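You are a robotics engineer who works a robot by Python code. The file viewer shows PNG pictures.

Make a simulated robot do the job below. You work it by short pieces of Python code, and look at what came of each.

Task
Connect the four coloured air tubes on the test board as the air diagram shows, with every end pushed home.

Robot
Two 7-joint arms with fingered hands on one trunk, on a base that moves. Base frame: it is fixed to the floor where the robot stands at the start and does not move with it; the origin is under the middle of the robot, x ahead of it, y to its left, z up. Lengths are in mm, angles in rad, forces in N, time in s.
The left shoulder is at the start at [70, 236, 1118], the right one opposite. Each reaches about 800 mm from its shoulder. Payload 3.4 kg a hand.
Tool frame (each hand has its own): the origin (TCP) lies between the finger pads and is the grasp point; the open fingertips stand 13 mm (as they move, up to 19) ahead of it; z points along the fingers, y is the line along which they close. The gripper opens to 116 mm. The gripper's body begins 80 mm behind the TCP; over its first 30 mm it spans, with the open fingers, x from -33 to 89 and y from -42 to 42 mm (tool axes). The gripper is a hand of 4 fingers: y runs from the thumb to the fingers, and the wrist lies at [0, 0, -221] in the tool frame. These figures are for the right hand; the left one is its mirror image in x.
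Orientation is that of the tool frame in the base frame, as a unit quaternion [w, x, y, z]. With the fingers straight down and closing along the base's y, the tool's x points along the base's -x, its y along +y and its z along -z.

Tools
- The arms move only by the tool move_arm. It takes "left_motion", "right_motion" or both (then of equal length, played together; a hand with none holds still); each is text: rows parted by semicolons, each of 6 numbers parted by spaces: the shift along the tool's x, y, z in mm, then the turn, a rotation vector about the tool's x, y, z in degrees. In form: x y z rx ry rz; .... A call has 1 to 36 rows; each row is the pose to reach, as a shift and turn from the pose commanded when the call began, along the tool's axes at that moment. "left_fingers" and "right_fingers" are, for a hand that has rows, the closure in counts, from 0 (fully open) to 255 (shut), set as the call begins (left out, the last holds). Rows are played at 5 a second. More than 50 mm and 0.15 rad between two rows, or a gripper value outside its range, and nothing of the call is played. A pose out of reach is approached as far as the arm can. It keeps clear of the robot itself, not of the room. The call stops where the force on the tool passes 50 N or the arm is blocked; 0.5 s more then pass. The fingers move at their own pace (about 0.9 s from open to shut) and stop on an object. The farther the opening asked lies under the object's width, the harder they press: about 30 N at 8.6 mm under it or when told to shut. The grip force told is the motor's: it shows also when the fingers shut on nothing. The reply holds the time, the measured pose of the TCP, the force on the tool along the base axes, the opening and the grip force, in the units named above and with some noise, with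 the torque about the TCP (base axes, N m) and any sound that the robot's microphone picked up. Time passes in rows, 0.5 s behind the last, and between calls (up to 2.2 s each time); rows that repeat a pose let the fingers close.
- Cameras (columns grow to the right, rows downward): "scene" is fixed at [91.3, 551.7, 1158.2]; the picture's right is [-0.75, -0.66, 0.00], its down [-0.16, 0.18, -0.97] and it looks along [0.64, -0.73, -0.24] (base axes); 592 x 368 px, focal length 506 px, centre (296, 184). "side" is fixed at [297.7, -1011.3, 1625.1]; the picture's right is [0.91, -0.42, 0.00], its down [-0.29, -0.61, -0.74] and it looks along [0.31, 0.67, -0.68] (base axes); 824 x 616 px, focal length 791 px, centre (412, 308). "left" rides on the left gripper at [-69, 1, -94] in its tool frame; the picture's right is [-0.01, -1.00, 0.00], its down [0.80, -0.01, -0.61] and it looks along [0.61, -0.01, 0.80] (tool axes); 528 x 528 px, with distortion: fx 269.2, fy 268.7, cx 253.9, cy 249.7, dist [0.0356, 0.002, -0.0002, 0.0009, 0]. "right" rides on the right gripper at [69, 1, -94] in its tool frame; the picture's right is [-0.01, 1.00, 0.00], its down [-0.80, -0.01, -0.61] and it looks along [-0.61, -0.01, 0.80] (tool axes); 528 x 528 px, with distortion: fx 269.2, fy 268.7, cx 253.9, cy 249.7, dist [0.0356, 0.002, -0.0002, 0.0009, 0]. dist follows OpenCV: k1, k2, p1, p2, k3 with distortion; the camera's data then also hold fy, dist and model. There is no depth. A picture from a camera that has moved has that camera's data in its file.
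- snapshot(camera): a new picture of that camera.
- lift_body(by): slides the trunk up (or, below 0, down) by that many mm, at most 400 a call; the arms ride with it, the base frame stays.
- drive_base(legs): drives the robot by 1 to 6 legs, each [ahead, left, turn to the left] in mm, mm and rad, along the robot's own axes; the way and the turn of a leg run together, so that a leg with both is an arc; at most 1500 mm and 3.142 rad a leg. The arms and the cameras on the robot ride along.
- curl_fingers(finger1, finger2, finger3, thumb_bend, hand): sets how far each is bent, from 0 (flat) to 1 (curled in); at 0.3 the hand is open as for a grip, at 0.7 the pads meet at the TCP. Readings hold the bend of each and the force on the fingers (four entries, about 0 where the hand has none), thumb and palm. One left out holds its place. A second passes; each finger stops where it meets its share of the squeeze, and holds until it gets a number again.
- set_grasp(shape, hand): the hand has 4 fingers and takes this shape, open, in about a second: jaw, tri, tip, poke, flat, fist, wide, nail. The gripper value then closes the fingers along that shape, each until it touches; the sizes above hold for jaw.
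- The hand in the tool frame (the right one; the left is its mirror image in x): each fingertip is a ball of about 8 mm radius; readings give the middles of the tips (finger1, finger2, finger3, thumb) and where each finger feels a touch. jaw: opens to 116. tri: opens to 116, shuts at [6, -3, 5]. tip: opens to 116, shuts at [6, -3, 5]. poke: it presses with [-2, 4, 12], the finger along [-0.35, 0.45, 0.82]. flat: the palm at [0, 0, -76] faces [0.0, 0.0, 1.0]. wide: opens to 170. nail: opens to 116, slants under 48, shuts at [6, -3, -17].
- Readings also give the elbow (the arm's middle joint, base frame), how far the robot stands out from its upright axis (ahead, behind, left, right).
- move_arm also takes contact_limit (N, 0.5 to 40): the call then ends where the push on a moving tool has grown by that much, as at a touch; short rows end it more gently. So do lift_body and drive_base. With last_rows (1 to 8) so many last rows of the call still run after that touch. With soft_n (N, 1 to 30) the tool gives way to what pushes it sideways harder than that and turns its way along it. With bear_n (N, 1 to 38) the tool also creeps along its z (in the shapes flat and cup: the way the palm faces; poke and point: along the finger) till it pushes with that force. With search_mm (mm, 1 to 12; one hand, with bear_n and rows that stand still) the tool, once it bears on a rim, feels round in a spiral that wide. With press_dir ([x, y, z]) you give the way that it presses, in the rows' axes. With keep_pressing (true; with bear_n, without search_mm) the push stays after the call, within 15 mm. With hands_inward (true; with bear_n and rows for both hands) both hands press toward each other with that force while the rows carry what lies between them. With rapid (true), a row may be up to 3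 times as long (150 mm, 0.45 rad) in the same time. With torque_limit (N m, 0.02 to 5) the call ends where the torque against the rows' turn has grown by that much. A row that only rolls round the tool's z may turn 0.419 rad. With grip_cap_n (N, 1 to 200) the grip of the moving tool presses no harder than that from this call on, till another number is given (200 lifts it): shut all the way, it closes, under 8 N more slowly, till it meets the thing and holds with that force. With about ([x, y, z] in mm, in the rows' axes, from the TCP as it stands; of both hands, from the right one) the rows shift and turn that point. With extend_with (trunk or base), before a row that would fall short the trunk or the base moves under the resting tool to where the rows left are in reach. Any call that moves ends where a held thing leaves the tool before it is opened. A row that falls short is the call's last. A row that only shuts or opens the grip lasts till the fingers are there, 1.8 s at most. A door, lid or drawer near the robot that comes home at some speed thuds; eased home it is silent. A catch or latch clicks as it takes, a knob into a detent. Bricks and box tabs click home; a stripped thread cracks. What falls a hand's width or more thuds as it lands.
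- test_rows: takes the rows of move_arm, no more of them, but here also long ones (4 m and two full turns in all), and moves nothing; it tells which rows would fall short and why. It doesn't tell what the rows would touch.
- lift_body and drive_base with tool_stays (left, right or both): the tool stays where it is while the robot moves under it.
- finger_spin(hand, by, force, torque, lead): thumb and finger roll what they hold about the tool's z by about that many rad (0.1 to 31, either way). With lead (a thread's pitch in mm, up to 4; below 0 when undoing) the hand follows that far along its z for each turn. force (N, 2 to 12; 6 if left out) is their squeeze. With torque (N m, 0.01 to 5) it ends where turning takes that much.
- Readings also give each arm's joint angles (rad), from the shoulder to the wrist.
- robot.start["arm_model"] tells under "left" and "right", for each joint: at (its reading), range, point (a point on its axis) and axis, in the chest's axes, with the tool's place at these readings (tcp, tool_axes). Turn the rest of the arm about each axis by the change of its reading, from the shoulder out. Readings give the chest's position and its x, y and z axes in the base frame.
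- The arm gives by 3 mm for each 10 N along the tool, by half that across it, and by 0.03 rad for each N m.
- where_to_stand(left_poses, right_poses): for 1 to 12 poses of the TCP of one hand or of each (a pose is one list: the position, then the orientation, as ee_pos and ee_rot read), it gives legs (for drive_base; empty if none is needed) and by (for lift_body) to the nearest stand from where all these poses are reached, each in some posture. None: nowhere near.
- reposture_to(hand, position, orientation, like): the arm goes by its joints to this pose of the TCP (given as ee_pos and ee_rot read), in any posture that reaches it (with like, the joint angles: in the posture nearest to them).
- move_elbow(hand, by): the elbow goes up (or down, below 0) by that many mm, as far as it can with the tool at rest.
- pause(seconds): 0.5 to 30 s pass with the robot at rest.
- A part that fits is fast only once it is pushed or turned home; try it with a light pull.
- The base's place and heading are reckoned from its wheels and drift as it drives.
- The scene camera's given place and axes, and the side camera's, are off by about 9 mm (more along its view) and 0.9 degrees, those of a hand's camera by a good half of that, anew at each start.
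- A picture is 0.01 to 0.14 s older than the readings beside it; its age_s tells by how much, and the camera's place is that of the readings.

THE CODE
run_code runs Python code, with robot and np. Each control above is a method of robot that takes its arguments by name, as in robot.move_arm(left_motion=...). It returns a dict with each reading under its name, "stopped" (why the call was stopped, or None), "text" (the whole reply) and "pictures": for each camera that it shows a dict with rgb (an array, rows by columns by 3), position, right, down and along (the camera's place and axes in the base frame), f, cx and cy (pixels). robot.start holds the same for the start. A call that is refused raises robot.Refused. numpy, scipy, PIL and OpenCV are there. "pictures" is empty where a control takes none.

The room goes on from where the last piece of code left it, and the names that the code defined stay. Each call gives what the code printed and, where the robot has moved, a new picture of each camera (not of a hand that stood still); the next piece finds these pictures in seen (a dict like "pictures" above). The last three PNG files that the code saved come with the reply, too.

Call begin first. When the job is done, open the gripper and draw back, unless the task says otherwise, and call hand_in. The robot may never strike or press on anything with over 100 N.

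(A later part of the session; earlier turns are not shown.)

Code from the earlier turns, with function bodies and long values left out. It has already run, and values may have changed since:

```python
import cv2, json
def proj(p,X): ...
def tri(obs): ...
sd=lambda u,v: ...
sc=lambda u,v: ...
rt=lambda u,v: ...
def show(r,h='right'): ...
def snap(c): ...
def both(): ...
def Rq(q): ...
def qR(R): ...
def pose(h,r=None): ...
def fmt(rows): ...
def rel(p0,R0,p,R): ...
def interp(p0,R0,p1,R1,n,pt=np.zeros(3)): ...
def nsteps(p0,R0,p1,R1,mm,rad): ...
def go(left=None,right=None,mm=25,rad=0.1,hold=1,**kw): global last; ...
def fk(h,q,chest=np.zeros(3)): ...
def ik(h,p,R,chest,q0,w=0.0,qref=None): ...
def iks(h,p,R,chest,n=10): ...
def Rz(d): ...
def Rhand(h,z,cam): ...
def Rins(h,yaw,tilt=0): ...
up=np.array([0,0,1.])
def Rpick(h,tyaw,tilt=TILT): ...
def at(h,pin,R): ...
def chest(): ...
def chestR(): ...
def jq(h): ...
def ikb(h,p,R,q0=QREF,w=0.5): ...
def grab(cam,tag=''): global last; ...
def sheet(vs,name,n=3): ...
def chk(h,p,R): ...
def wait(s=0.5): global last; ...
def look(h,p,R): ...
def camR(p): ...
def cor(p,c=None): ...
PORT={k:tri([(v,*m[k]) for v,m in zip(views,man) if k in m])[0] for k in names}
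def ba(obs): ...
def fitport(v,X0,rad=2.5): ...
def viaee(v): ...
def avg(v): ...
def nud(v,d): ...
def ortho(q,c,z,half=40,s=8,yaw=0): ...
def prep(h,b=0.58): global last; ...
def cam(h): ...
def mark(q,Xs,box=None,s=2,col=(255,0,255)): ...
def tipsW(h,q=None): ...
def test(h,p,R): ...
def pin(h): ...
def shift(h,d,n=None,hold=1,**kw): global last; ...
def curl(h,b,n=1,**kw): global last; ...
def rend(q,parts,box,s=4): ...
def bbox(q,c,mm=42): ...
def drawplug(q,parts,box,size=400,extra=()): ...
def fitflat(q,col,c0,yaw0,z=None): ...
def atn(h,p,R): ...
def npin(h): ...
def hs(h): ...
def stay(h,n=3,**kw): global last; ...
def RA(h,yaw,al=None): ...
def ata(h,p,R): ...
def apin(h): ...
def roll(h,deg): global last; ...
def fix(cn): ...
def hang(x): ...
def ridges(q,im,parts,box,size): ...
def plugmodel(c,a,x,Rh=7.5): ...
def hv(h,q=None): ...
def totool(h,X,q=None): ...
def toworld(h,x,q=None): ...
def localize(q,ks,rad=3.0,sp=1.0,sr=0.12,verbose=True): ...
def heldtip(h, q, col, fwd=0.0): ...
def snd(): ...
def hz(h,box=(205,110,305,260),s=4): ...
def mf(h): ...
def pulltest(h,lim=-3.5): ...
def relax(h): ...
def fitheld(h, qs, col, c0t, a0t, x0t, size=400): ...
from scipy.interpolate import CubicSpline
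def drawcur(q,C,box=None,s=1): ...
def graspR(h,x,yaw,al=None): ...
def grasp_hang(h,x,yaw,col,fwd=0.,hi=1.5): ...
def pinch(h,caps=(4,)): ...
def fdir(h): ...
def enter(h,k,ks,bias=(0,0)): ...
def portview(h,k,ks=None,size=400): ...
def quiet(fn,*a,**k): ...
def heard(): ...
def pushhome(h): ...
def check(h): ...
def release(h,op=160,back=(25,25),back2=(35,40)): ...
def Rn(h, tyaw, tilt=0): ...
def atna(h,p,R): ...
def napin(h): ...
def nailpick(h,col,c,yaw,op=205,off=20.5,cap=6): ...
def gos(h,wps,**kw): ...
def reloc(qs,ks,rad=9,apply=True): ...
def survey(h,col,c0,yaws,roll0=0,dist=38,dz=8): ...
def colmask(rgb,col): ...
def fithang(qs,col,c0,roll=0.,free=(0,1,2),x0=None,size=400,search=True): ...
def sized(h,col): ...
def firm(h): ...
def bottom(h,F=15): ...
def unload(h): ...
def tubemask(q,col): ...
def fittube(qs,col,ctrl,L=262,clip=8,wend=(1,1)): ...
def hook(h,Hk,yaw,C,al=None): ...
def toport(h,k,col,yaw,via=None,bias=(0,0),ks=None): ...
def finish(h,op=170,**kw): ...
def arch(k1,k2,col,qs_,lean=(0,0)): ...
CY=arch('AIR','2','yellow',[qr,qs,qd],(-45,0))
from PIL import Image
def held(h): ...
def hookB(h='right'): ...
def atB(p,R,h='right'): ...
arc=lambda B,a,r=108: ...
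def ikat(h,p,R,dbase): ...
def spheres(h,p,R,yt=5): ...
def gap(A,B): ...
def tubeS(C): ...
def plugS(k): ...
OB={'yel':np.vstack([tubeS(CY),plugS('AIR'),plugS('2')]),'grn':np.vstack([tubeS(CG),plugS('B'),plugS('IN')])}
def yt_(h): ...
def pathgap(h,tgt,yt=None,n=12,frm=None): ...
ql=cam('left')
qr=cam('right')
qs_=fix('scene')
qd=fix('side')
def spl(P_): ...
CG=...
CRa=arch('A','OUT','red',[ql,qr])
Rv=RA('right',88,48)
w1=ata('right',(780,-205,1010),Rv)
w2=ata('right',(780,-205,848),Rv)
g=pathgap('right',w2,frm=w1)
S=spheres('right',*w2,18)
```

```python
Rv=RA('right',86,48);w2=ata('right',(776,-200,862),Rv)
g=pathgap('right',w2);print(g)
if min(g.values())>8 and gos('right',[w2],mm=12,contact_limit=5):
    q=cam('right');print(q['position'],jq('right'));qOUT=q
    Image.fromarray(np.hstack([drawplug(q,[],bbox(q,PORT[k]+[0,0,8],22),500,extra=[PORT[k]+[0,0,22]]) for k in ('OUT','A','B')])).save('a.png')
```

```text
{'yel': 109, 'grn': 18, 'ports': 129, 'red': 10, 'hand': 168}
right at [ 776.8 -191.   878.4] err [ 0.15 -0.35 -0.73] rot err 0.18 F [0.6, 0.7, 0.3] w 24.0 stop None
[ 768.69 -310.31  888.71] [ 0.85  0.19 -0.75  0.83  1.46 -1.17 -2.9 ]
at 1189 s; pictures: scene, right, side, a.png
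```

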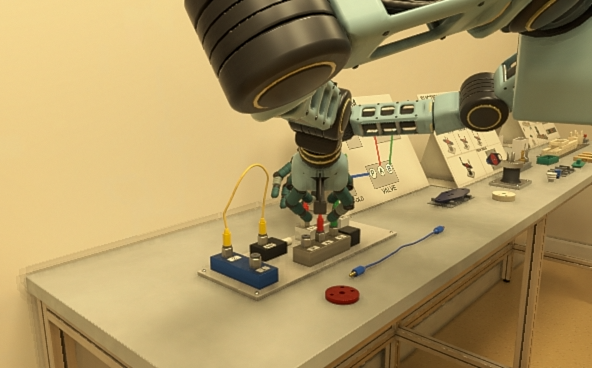

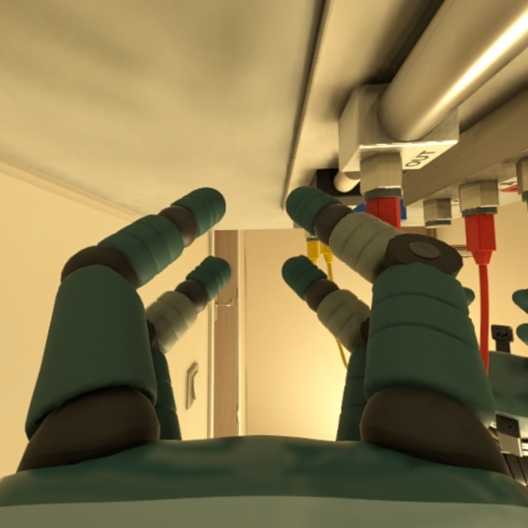

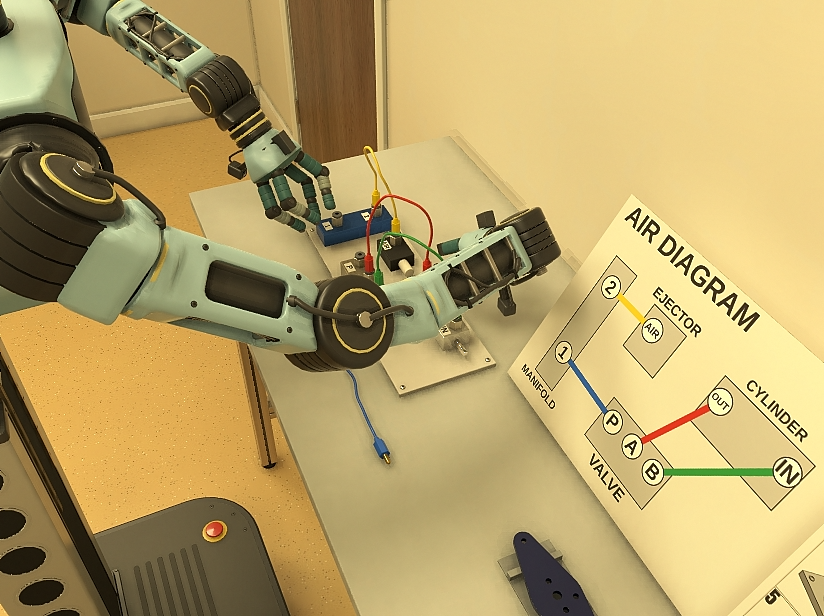

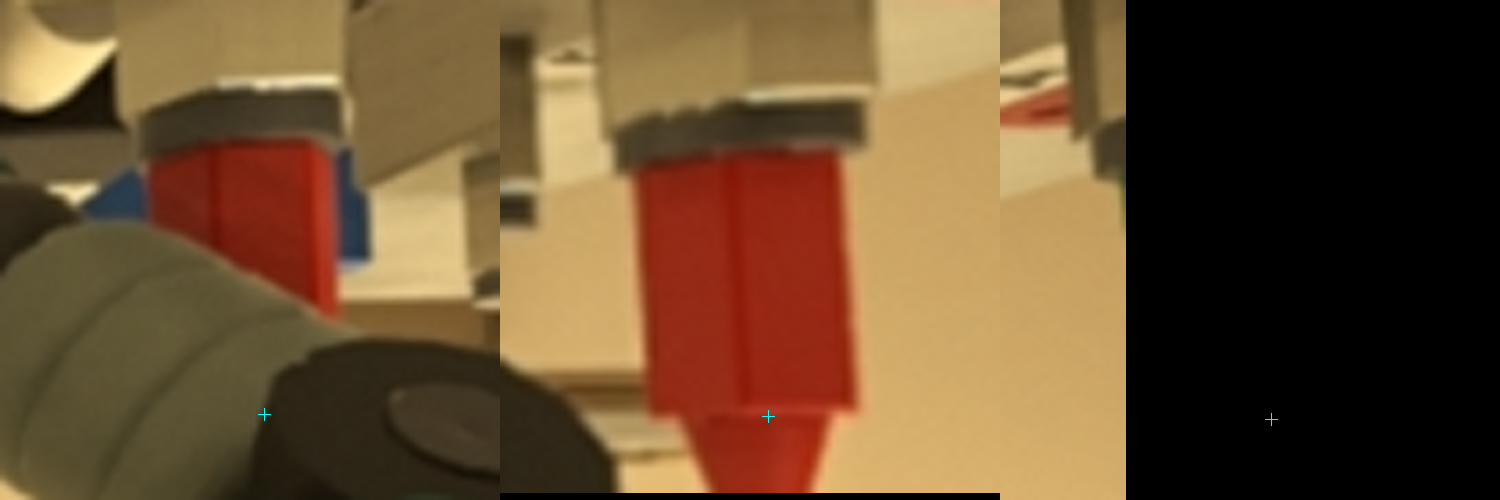

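```python
gos('right',[ata('right',(782,-205,1040),Rv),ata('right',(660,-330,1070),RA('right',90,35))],mm=16)
X=PORT['P']+[0,0,11];OB['ports']=np.array([np.r_[PORT[k]+[0,0,-7],9.5] for k in ('1',)])
for yw in (-45,-55,-65,-75,-85,-95):
    print(yw,[['%s %.0f'%(k,min(gap(spheres('left',*ata('left',X+[0,0,z],RA('left',yw)),yt),OB[k]) for z in (0,14,30))) for k in ('red','yel','ports')] for yt in (6,16)],'%.1f %.2f'%ikb('left',*ata('left',X,RA('left',yw)),q0=jq('left'))[1:3])
for al in (5,20,35):
    for ps in (-110,-125,-140,-155):
        R=RA('right',ps+180,al);hk=atB(X+Rz(ps)@[42,0,0]+[0,0,108],R);Sh=spheres('right',*hk)
        print(al,ps,['%.0f'%gap(Sh,spheres('left',*ata('left',X,RA('left',yw)),16)) for yw in (-55,-65,-75,-85)],['%s %.0f'%(k,gap(Sh,OB[k])) for k in ('red','grn')],'ik %.1f %.2f'%ikb('right',*hk,q0=jq('right'))[1:3])
for ps in (-180,-205,-230):
    R=RA('right',ps+180,3);hk=atB(X+Rz(ps)@[35,0,0]+[0,0,108],R);Sh=spheres('right',*hk)
    print(ps,['%s %.0f'%(k,gap(Sh,OB[k])) for k in ('red','yel')],ikb('right',*hk,q0=jq('right'))[:3])
```

```text
right at [ 780.8 -195.3 1058.1] err [-1.85  0.35  0.97] rot err 0.18 F [0.1, -0.1, 0.3] w 24.0 stop None
right at [ 661.  -318.9 1082.3] err [ 1.   -1.88 -2.28] rot err 0.43 F [1.0, 0.4, -0.9] w 24.0 stop None
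-45 [['red -2', 'yel 21', 'ports 72'], ['red -6', 'yel 16', 'ports 69']] 0.0 0.48
-55 [['red -2', 'yel 20', 'ports 70'], ['red -6', 'yel 15', 'ports 70']] 0.0 0.54
-65 [['red -2', 'yel 21', 'ports 57'], ['red -5', 'yel 16', 'ports 57']] 0.0 0.61
-75 [['red -3', 'yel 21', 'ports 46'], ['red -1', 'yel 18', 'ports 46']] 0.0 0.70
-85 [['red -2', 'yel 14', 'ports 39'], ['red 5', 'yel 14', 'ports 39']] 0.0 0.55
-95 [['red -2', 'yel 4', 'ports 37'], ['red 5', 'yel 4', 'ports 37']] 0.1 0.32
5 -110 ['27', '32', '37', '41'] ['red 6', 'grn 21'] ik 0.0 0.44
5 -125 ['19', '25', '30', '34'] ['red 16', 'grn 35'] ik 0.0 0.44
5 -140 ['10', '16', '22', '27'] ['red 26', 'grn 53'] ik 0.0 0.42
5 -155 ['1', '7', '13', '19'] ['red 35', 'grn 63'] ik 0.0 0.39
20 -110 ['27', '32', '37', '41'] ['red 7', 'grn 13'] ik 0.0 0.68
20 -125 ['20', '25', '30', '34'] ['red 18', 'grn 28'] ik 0.0 0.60
20 -140 ['11', '17', '22', '27'] ['red 28', 'grn 49'] ik 0.0 0.57
20 -155 ['2', '8', '14', '20'] ['red 36', 'grn 63'] ik 0.0 0.55
35 -110 ['27', '32', '37', '41'] ['red 8', 'grn 2'] ik 0.0 0.54
35 -125 ['20', '25', '30', '34'] ['red 18', 'grn 22'] ik 0.0 0.43
35 -140 ['11', '18', '22', '27'] ['red 28', 'grn 46'] ik 0.0 0.39
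35 -155 ['2', '8', '15', '20'] ['red 37', 'grn 63'] ik 0.0 0.43
-180 ['red 43', 'yel 85'] (array([ 1.3 , -0.  , -1.44,  1.51,  1.24, -1.67, -0.09]), np.float64(0.003646642251199966), np.float64(0.3344884656064844))
-205 ['red 53', 'yel 66'] (array([ 1.28, -0.11, -1.42,  1.37,  1.2 , -1.7 ,  0.3 ]), np.float64(0.003842670568970711), np.float64(0.28822954477830537))
-230 ['red 60', 'yel 46'] (array([ 1.27, -0.23, -1.37,  1.18,  1.16, -1.72,  0.65]), np.float64(0.004533014196290121), np.float64(0.1758181027077585))
at 1195 s; pictures: scene, right, side
```

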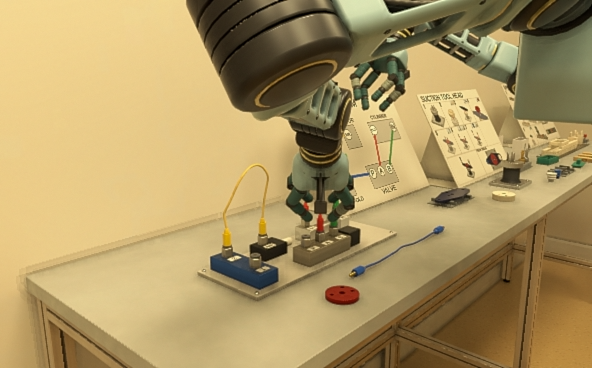

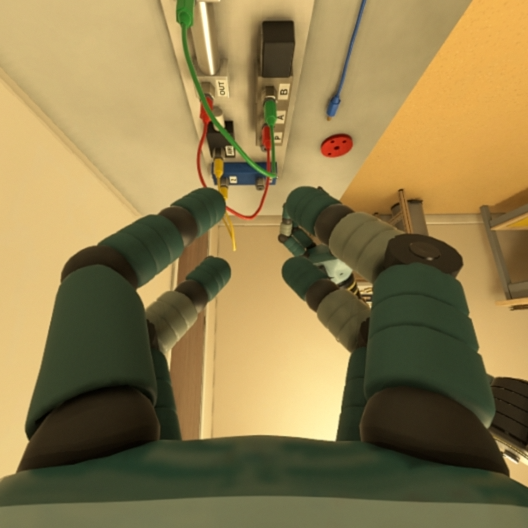

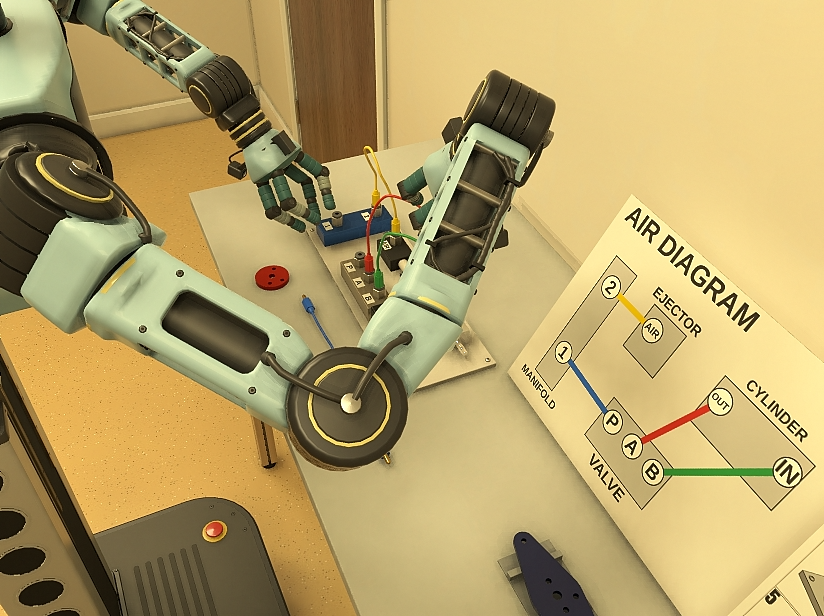

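```python
w=ata('right',(545,-400,985),RA('right',90,45));print(pathgap('right',w));gos('right',[w],mm=16,right_fingers=145)
w=atna('left',(546,-94,890),Rn('left',90));print(pathgap('left',w));gos('left',[w],mm=12,left_fingers=170)
last=robot.set_grasp(shape='nail',hand='left');quiet(stay,'left',4,left_fingers=185)
q=cam('left');BL,by,im0=fitflat(q,'blue',(546,-114),90,z=807.3);print(BL,by)
Image.fromarray(np.hstack([im0,cv2.resize((colmask(q['rgb'],'blue')*255).astype(np.uint8),(400,400))[...,None].repeat(3,2)])).save('a.png')
```

```text
{'yel': 274, 'grn': 109, 'ports': 395, 'red': 162, 'hand': 251}
right at [ 545.3 -391.8 1002.9] err [ 0.3  -2.05  1.28] rot err 0.36 F [-0.3, 0.7, -0.1] w 49.5 stop None
{'yel': 70, 'grn': 51, 'ports': 90, 'red': 34, 'hand': 202}
left at [ 546.5 -112.5  871.7] err [ 0.5  0.5 -0.8] rot err 0.20 F [0.1, 0.1, -0.4] w 39.0 stop None
[ 546.39 -118.19  807.3 ] 88.86228123241568
at 1206 s; pictures: scene, right, left, side, a.png
```

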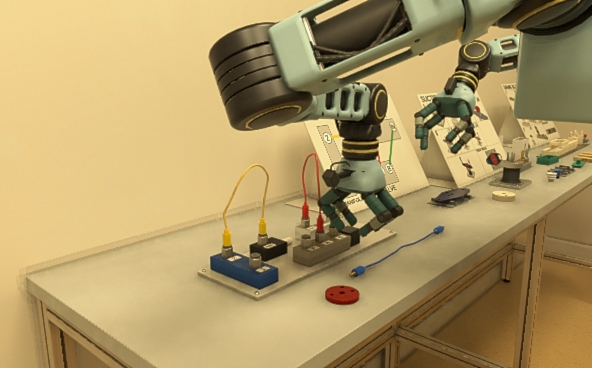

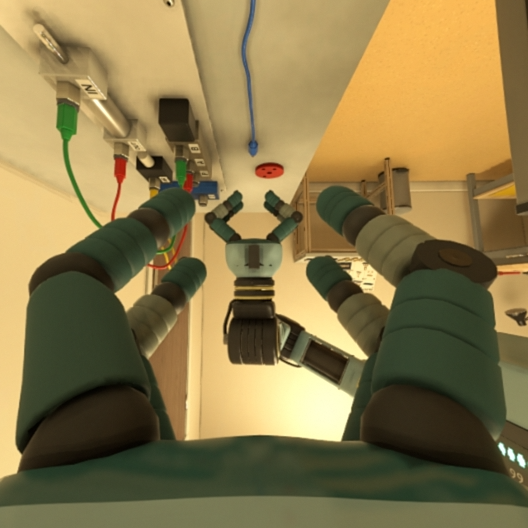

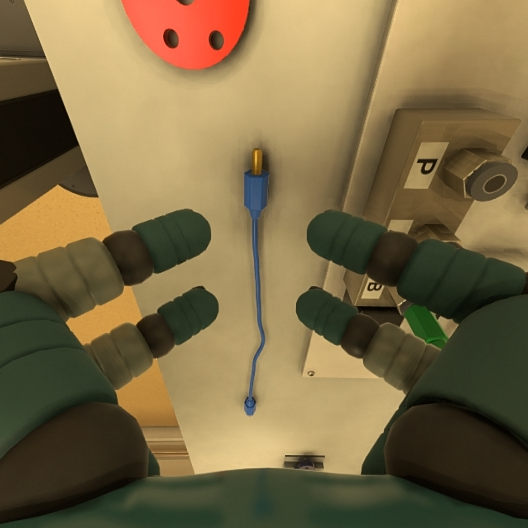

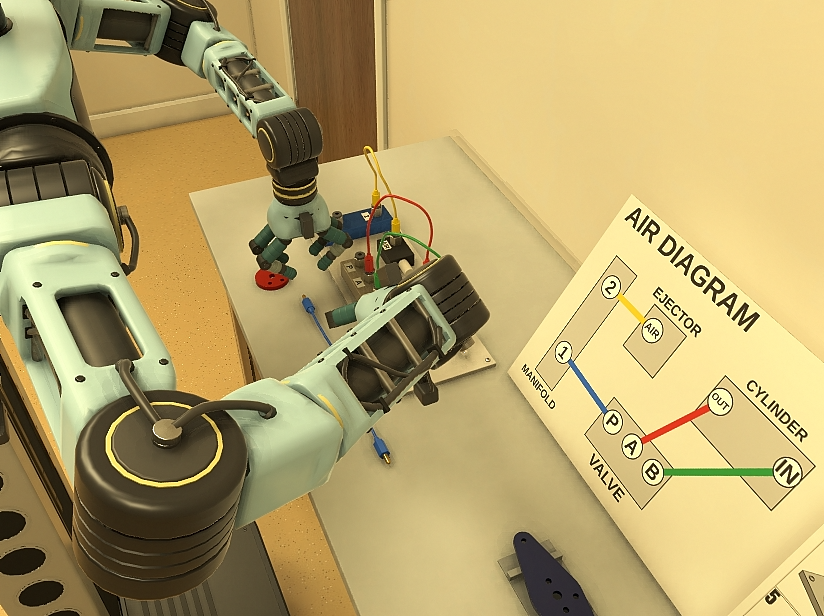

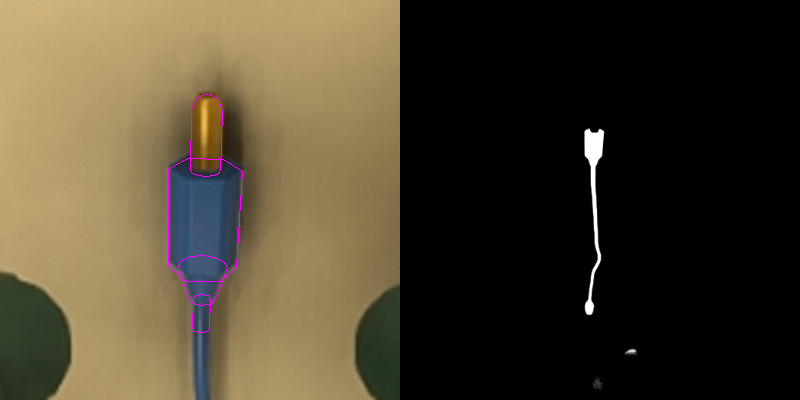

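```python
im=nailpick('left','blue',BL,by,off=21.5)
h='left'
if held(h):
    for p in [(545,-110,880),(543,-138,935),(540,-190,992)]:
        ok=quiet(gos,h,[atna(h,p,Rn(h,90,0))],mm=10,hold=0);print(ok,napin(h),last['left_finger forces'])
        if not ok or not held(h): break
    qr=cor(viaee(grab('right')));qs_=fix('scene');qd=fix('side');e=npin(h);f0=np.array([543,-397,807.])
    CB=fittube([qr,qs_],'blue',[e,e+[0,-30,-40],e*.5+f0*.5+[0,0,-15],f0+[0,40,20],f0],L=258,wend=(1,.6));print(CB[::4])
    Image.fromarray(np.hstack([drawcur(qr,CB),cv2.resize(drawcur(qs_,CB,(300,80,500,280),3),(528,528))])).save('b.png')
Image.fromarray(im).save('a.png')
```

```text
plug [ 546.36 -116.82  807.3 ] 89.12834474658044
touch at [546.45 -97.1  809.71] True
left npin [ 545.25 -134.69  809.19] F [0.1, -0.4, 3.1] w 0.7 ff 5.7 fing [5.9, 6.5, 5.3, 0.1, 6.2, 0.1] 
  tips [[-18.9, 8.8, -17.3], [19.2, 9.0, -16.6], [18.7, -8.8, -17.2], [-19.5, -7.6, -17.6]] 
  touch [[-19.1, 3.8, -14.5], [17.2, 2.3, -15.0], [17.5, -4.1, -16.5], [-17.9, -1.4, -15.7]] None
left pin [ 544.98 -134.87  810.29] F [0.1, 0.2, 0.3] M [0.03, -0.01, 0.01] w 0.0 fing [3.3, 5.3, 4.7, 0.1, 3.8, 0.1] stop None
left npin [ 545.05 -135.09  832.29] F [-0.3, -0.9, -0.2] w 0.0 ff 5.8 fing [3.2, 5.3, 4.8, 0.0, 3.8, 0.1] 
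  tips [[-18.3, 7.2, -17.9], [19.1, 7.9, -16.5], [18.7, -8.8, -17.2], [-19.4, -6.2, -17.6]] 
  touch [[-19.6, 3.1, -11.0], [16.9, 3.4, -14.9], [17.0, -3.7, -14.6], [-16.6, -3.1, -9.2]] None
True [ 544.9 -110.   880.3] [3.2, 5.2, 4.6, 0.0, 3.7, 0.0]
True [ 542.4 -138.1  935. ] [1.9, 4.1, 3.9, 0.0, 2.2, 0.1]
True [ 540.43 -190.93  992.62] [2.0, 4.1, 3.7, 0.0, 2.1, 0.0]
[[ 540.22 -228.93  992.78]
 [ 543.22 -249.46  972.56]
 [ 547.38 -272.79  956.13]
 [ 551.38 -297.67  941.85]
 [ 553.93 -322.83  928.11]
 [ 553.72 -347.05  913.3 ]
 [ 550.03 -368.97  896.1 ]
 [ 544.58 -386.88  876.47]
 [ 539.67 -398.98  854.69]
 [ 537.59 -403.46  831.03]
 [ 540.65 -398.52  805.77]]
at 1226 s; pictures: scene, left, side, b.png, a.png
```

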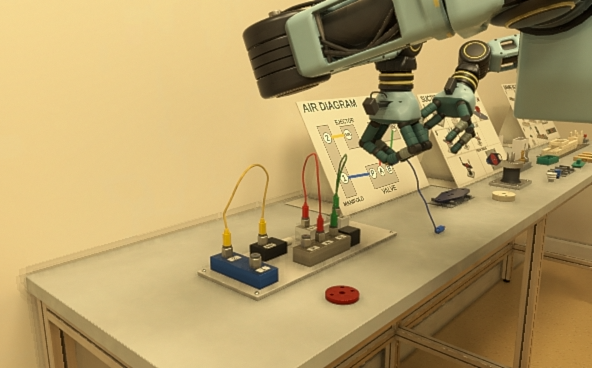

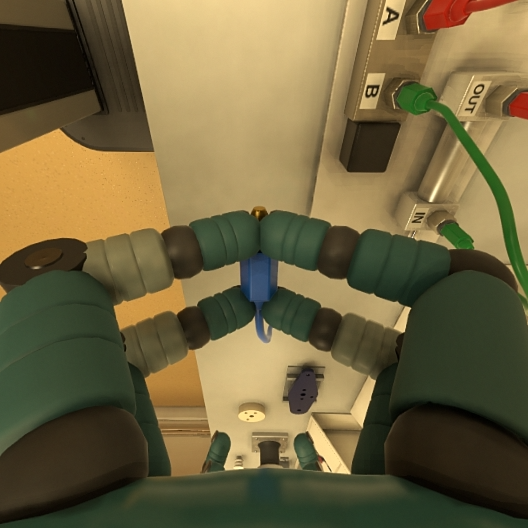

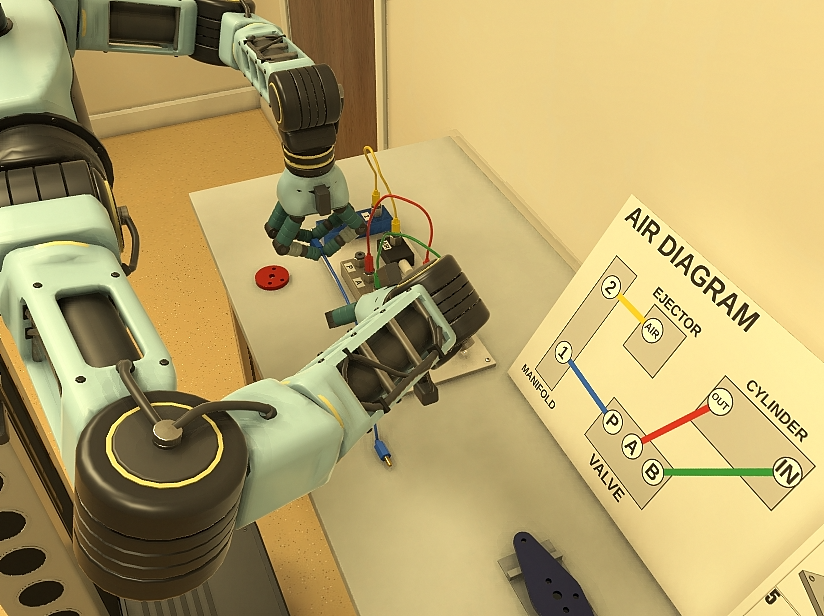

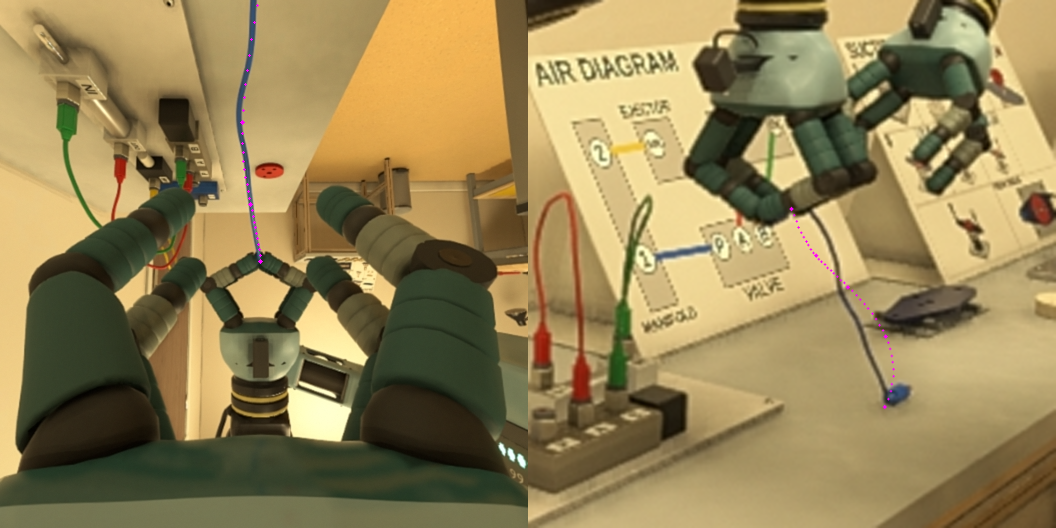

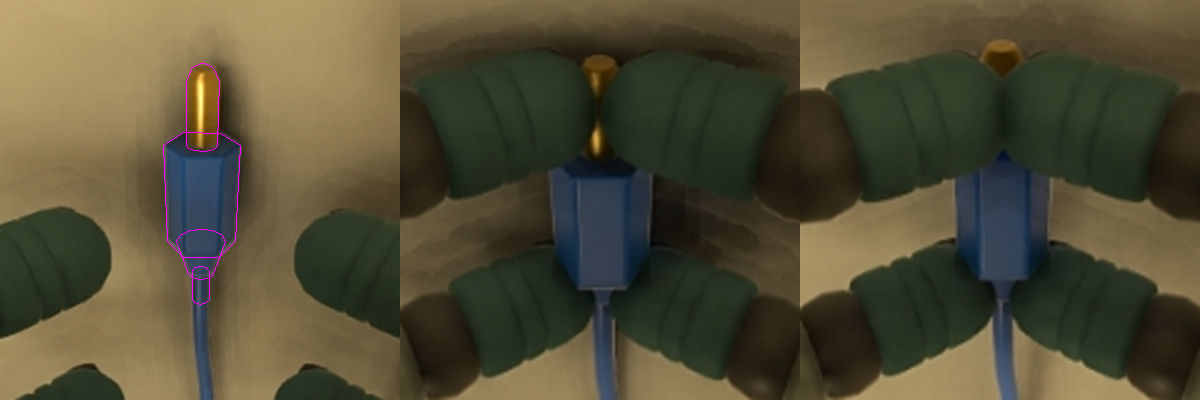

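```python
pts=np.array([(800,207),(812,212),(822,228),(829,248),(838,280),(845,305),(858,335),(872,368),(885,398)],float)
uv=np.c_[300+(pts[:,0]-528+.5)*200/528-.5,80+(pts[:,1]+.5)*200/528-.5]
qq=dict(qs_);im=np.full_like(qs_['rgb'],(200,170,100));cv2.polylines(im,[np.round(uv).astype(np.int32)],False,(20,60,200),2);qq['rgb']=im
CB=fittube([qr,qq],'blue',[e,e+[2,-38,-30],e*.5+f0*.5+[8,0,-3],f0+[3,42,42],f0],L=258,wend=(1,.6));print(CB[::4])
Hk=CB[20];print(Hk)
assert abs(Hk[1]+312)<20 and abs(Hk[2]-897)<20
im=quiet(hook,'right',Hk,92,CB,al=45)
print(last['stopped'],pose('right')[0],last['left_finger forces'])
print(np.array([totool('right',X) for X in CB[15:26:2]]))
Image.fromarray(im).save('a.png')
```

```text
[[ 540.22 -228.93  992.78]
 [ 541.71 -254.9   984.79]
 [ 545.27 -277.95  971.64]
 [ 549.51 -298.48  954.67]
 [ 553.06 -316.87  935.24]
 [ 554.54 -333.54  914.71]
 [ 553.06 -348.84  894.15]
 [ 549.61 -362.91  873.51]
 [ 545.66 -375.84  852.45]
 [ 542.68 -387.74  830.63]
 [ 542.15 -398.7   807.73]]
[ 554.54 -333.54  914.71]
Traceback (most recent call last):
  File "code127", line 6, in <module>
    assert abs(Hk[1]+312)<20 and abs(Hk[2]-897)<20
           ^^^^^^^^^^^^^^^^^^^^^^^^^^^^^^^^^^^^^^^
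AssertionError
at 1226 s; pictures: none, as the robot has not moved
```

```python
im=quiet(hook,'right',Hk,90,CB,al=45)
print(last['stopped'],pose('right')[0],last['left_finger forces'])
print(np.array([totool('right',X) for X in CB[15:26:2]]))
Image.fromarray(im).save('a.png')
q=cor(viaee(grab('right')));M=colmask(q['rgb'],'blue')
for v in (120,160,200,240,280): 
    w=M[v,200:300].sum();uv=proj(q,CB);i=np.argmin(abs(uv[:,1]-v));print(v,'width px %.1f'%w,'model depth %.0f'%((CB[i]-q['position'])@q['along']),'D %.2f'%(w*((CB[i]-q['position'])@q['along'])/q['f']))
```

```text
None [ 555.5 -318.7  902.3] [1.8, 4.0, 3.7, 0.0, 2.1, 0.0]
[[-31.24   3.26 -22.43]
 [-17.92   1.87 -21.46]
 [ -4.76   1.08 -20.07]
 [  8.17   1.06 -18.41]
 [ 20.84   1.8  -16.55]
 [ 33.29   3.12 -14.46]]
120 width px 13.2 model depth 80 D 3.94
160 width px 12.4 model depth 83 D 3.83
200 width px 12.2 model depth 88 D 4.00
240 width px 10.1 model depth 97 D 3.67
280 width px 8.8 model depth 104 D 3.40
at 1232 s; pictures: scene, right, side, a.png
```

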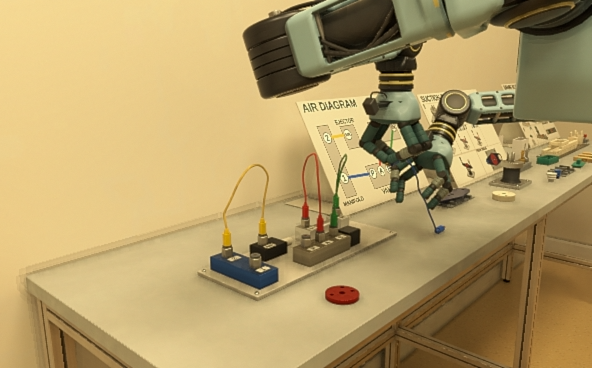

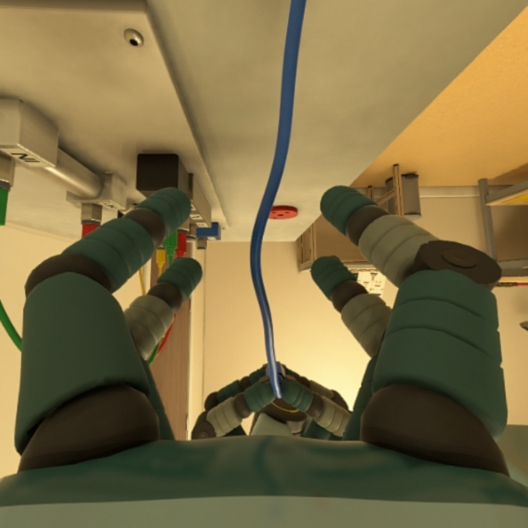

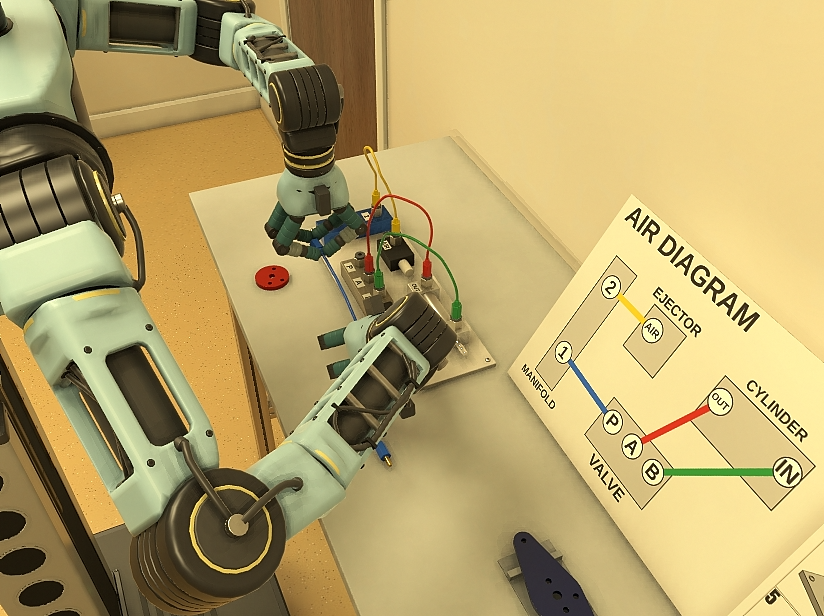

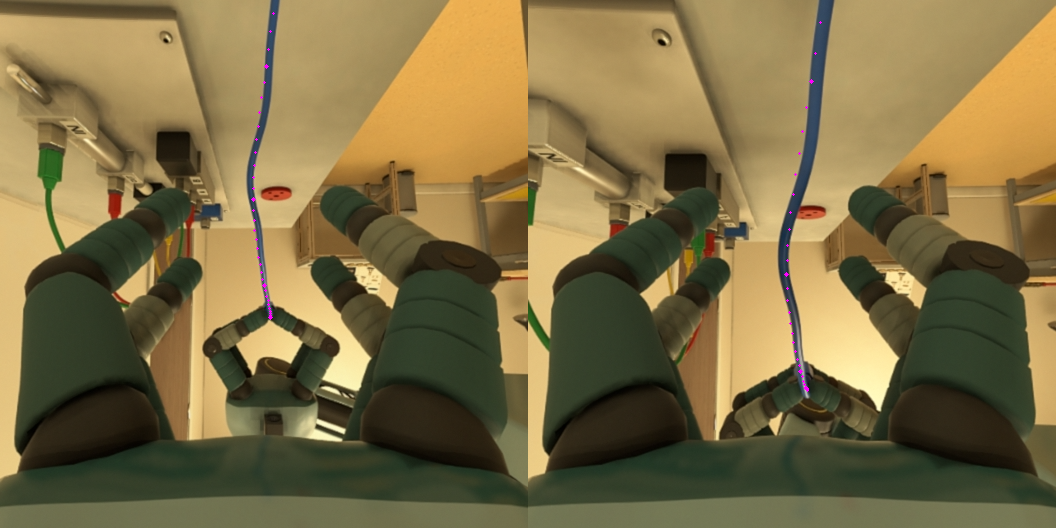

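```python
quiet(shift,'right',pose('right')[1][:,2]*5,n=1,hold=0)
stay('right',6,right_fingers=255,grip_cap_n=8)
q=cor(viaee(grab('right')));print(last['left_finger forces'],hookB(),npin('left'),np.linalg.norm(hookB()-npin('left')))
Image.fromarray(mark(q,list(tipsW('right',q)),(150,100,370,440),s=2)).save('a.png')
```

```text
right npin [ 555.25 -314.13  922.41] F [0.3, 0.5, -0.3] w 0.1 ff 8.0 fing [0.1, 0.1, 0.1, 0.0, 0.0, 0.0] 
  tips [[19.7, 5.8, 4.4], [-18.8, 5.8, 4.0], [-18.9, -4.5, 4.3], [19.2, -4.5, 5.6]] 
  touch None None
[2.0, 4.0, 3.7, 0.0, 2.1, 0.0] [ 555.23 -298.93  907.2 ] [ 540.22 -229.13  992.68] 111.37972039589408
at 1235 s; pictures: scene, right, side, a.png
```

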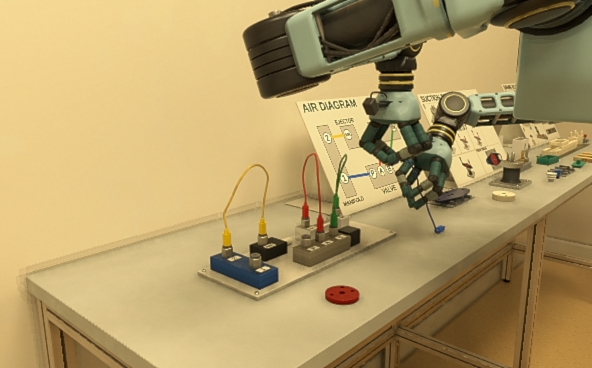

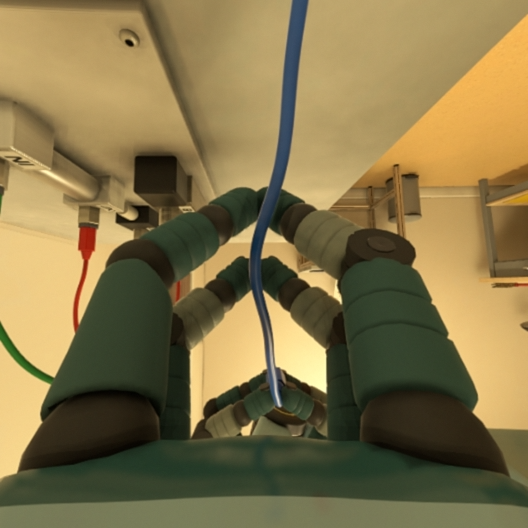

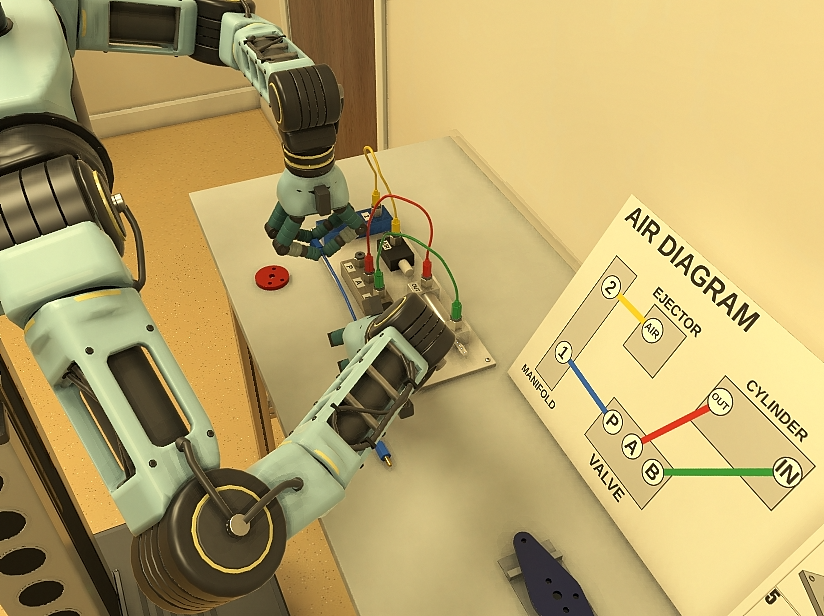

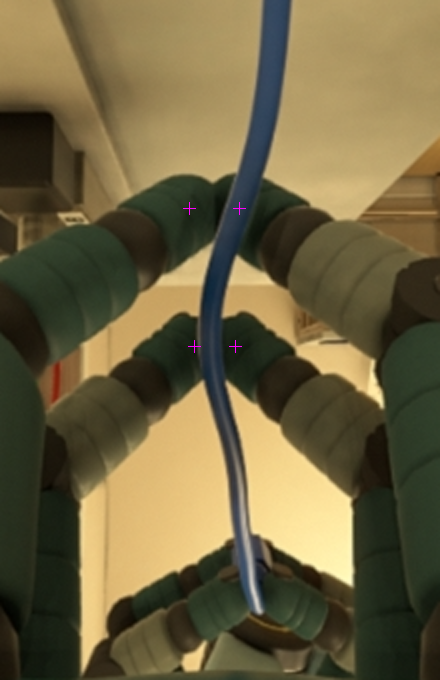

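```python
fw=Rz(94)@[1,0,0];HB=hookB();RL_=Rn('left',90,0)
for a in (32,10,-15):
    quiet(gos,'left',[atn('left',arc(HB,a,107),RL_)],mm=12,hold=0);print(a,npin('left'),last['left_finger forces'],last['stopped'])
B2=np.array([548,-290,1005.])
quiet(go,left=atn('left',arc(B2,-22,105),RL_),right=atB(B2,RA('right',92,22)),mm=9,hold=0);print(hookB(),npin('left'),last['left_finger forces'],last['stopped'])
quiet(gos,'left',[atn('left',arc(B2,-40,102),RL_),atn('left',arc(B2,-56,100),RL_)],mm=10,hold=0);print(npin('left'),last['left_finger forces'],last['stopped'])
i1=grab('right')['rgb']
quiet(stay,'left',5,left_fingers=170)
quiet(shift,'left',fw*90+[0,0,15],n=8)
last=robot.set_grasp(shape='jaw',hand='left')
quiet(stay,'left',3,left_fingers=150)
wait(5)
ql=cam('left');qr=cam('right');qs_=fix('scene');qd=fix('side')
Image.fromarray(np.hstack([i1,qr['rgb']])).save('a.png')
```

```text
32 [ 549.78 -207.45  964.75] [1.8, 4.0, 3.7, 0.1, 2.0, 0.0] None
10 [ 546.15 -193.    926.4 ] [1.8, 3.8, 3.6, 0.1, 2.0, 0.0] None
-15 [ 549.15 -196.8   876.8 ] [1.7, 4.0, 3.8, 0.0, 2.0, 0.0] None
[ 547.48 -290.   1005.61] [ 542.62 -193.08  966.33] [1.8, 3.6, 3.6, 0.2, 1.8, 0.0] None
[ 542.65 -234.4   921.  ] [0.0, 1.8, 1.8, 0.0, 0.1, 0.0] None
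at 1258 s; pictures: scene, right, left, side, a.png
```

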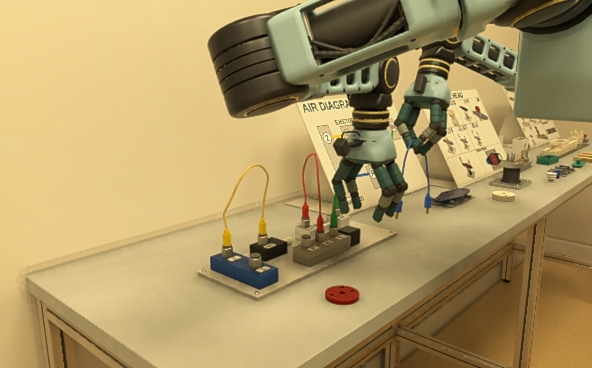

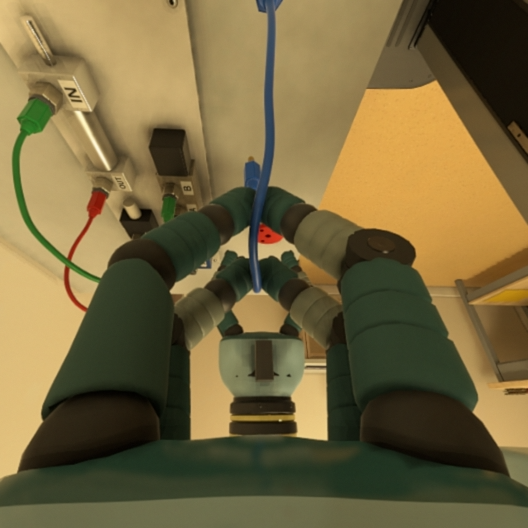

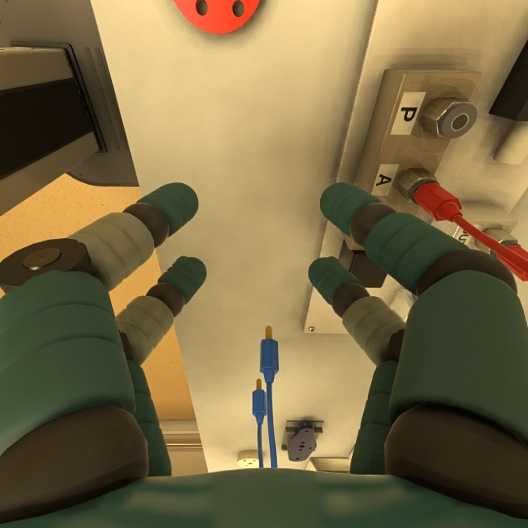

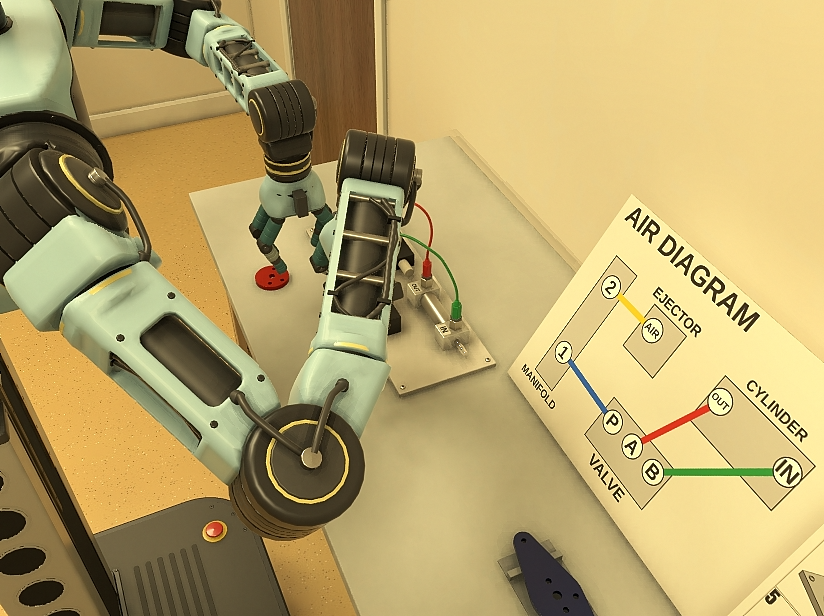

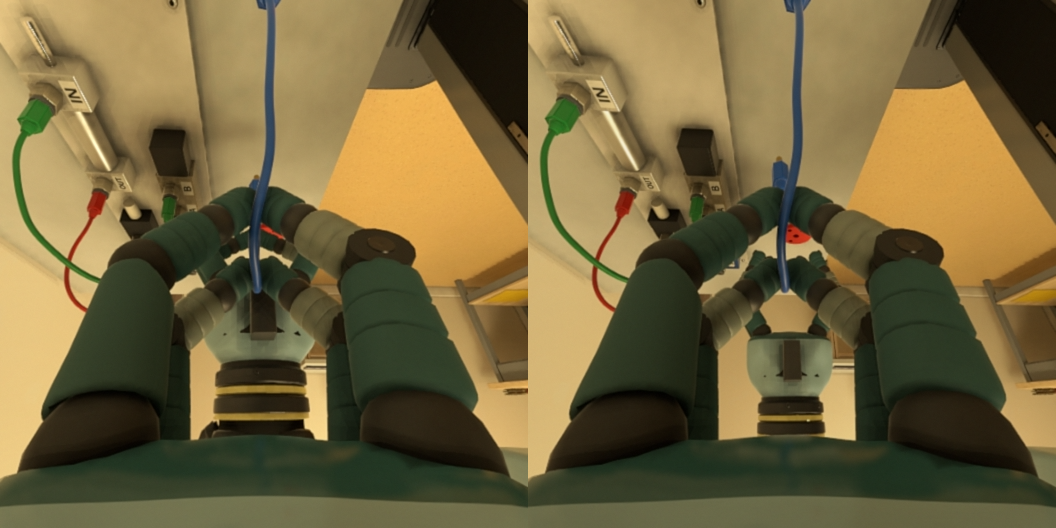

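```python
Xf,e=tri([(ql,269,354),(qr,253,174),(qs_,399,207)]);print(Xf,e,Xf-hookB())
w=ata('left',(545,-55,925),RA('left',-80));print(pathgap('left',w),test('left',*w)[:30]);gos('left',[w],mm=12)
w=atB((535,-170,1020),RA('right',60,15));print(pathgap('right',w),test('right',*w)[:30]);gos('right',[w],mm=5,rad=.03)
wait(12)
ql=cam('left');qr=cam('right');qs_=fix('scene');qd=fix('side')
Xg=hookB()+Rz(60)@[38,0,-118]
Image.fromarray(np.hstack([mark(ql,[Xg],s=1.3),mark(qr,[Xg],s=1.3)])).save('a.png')
```

```text
[ 547.72 -249.39  894.41] [1.76 0.24 1.79] [  -0.07   40.1  -111.15]
{'yel': 87, 'grn': 57, 'ports': 111, 'red': 44, 'hand': 117} every row is in reach
left fin
left at [547.9 -65.9 941.3] err [0.87 0.59 0.64] rot err 0.23 F [-0.9, -0.2, -1.0] w 47.9 stop None
{'yel': 198, 'grn': 96, 'ports': 271, 'red': 119, 'hand': 90} every row is in reach
right fi
right at [ 525.6 -189.2 1019.1] err [ 0.29 -2.41  0.15] rot err 0.21 F [-0.3, -0.2, -1.1] w 0.1 stop None
at 1280 s; pictures: scene, right, left, side, a.png
```

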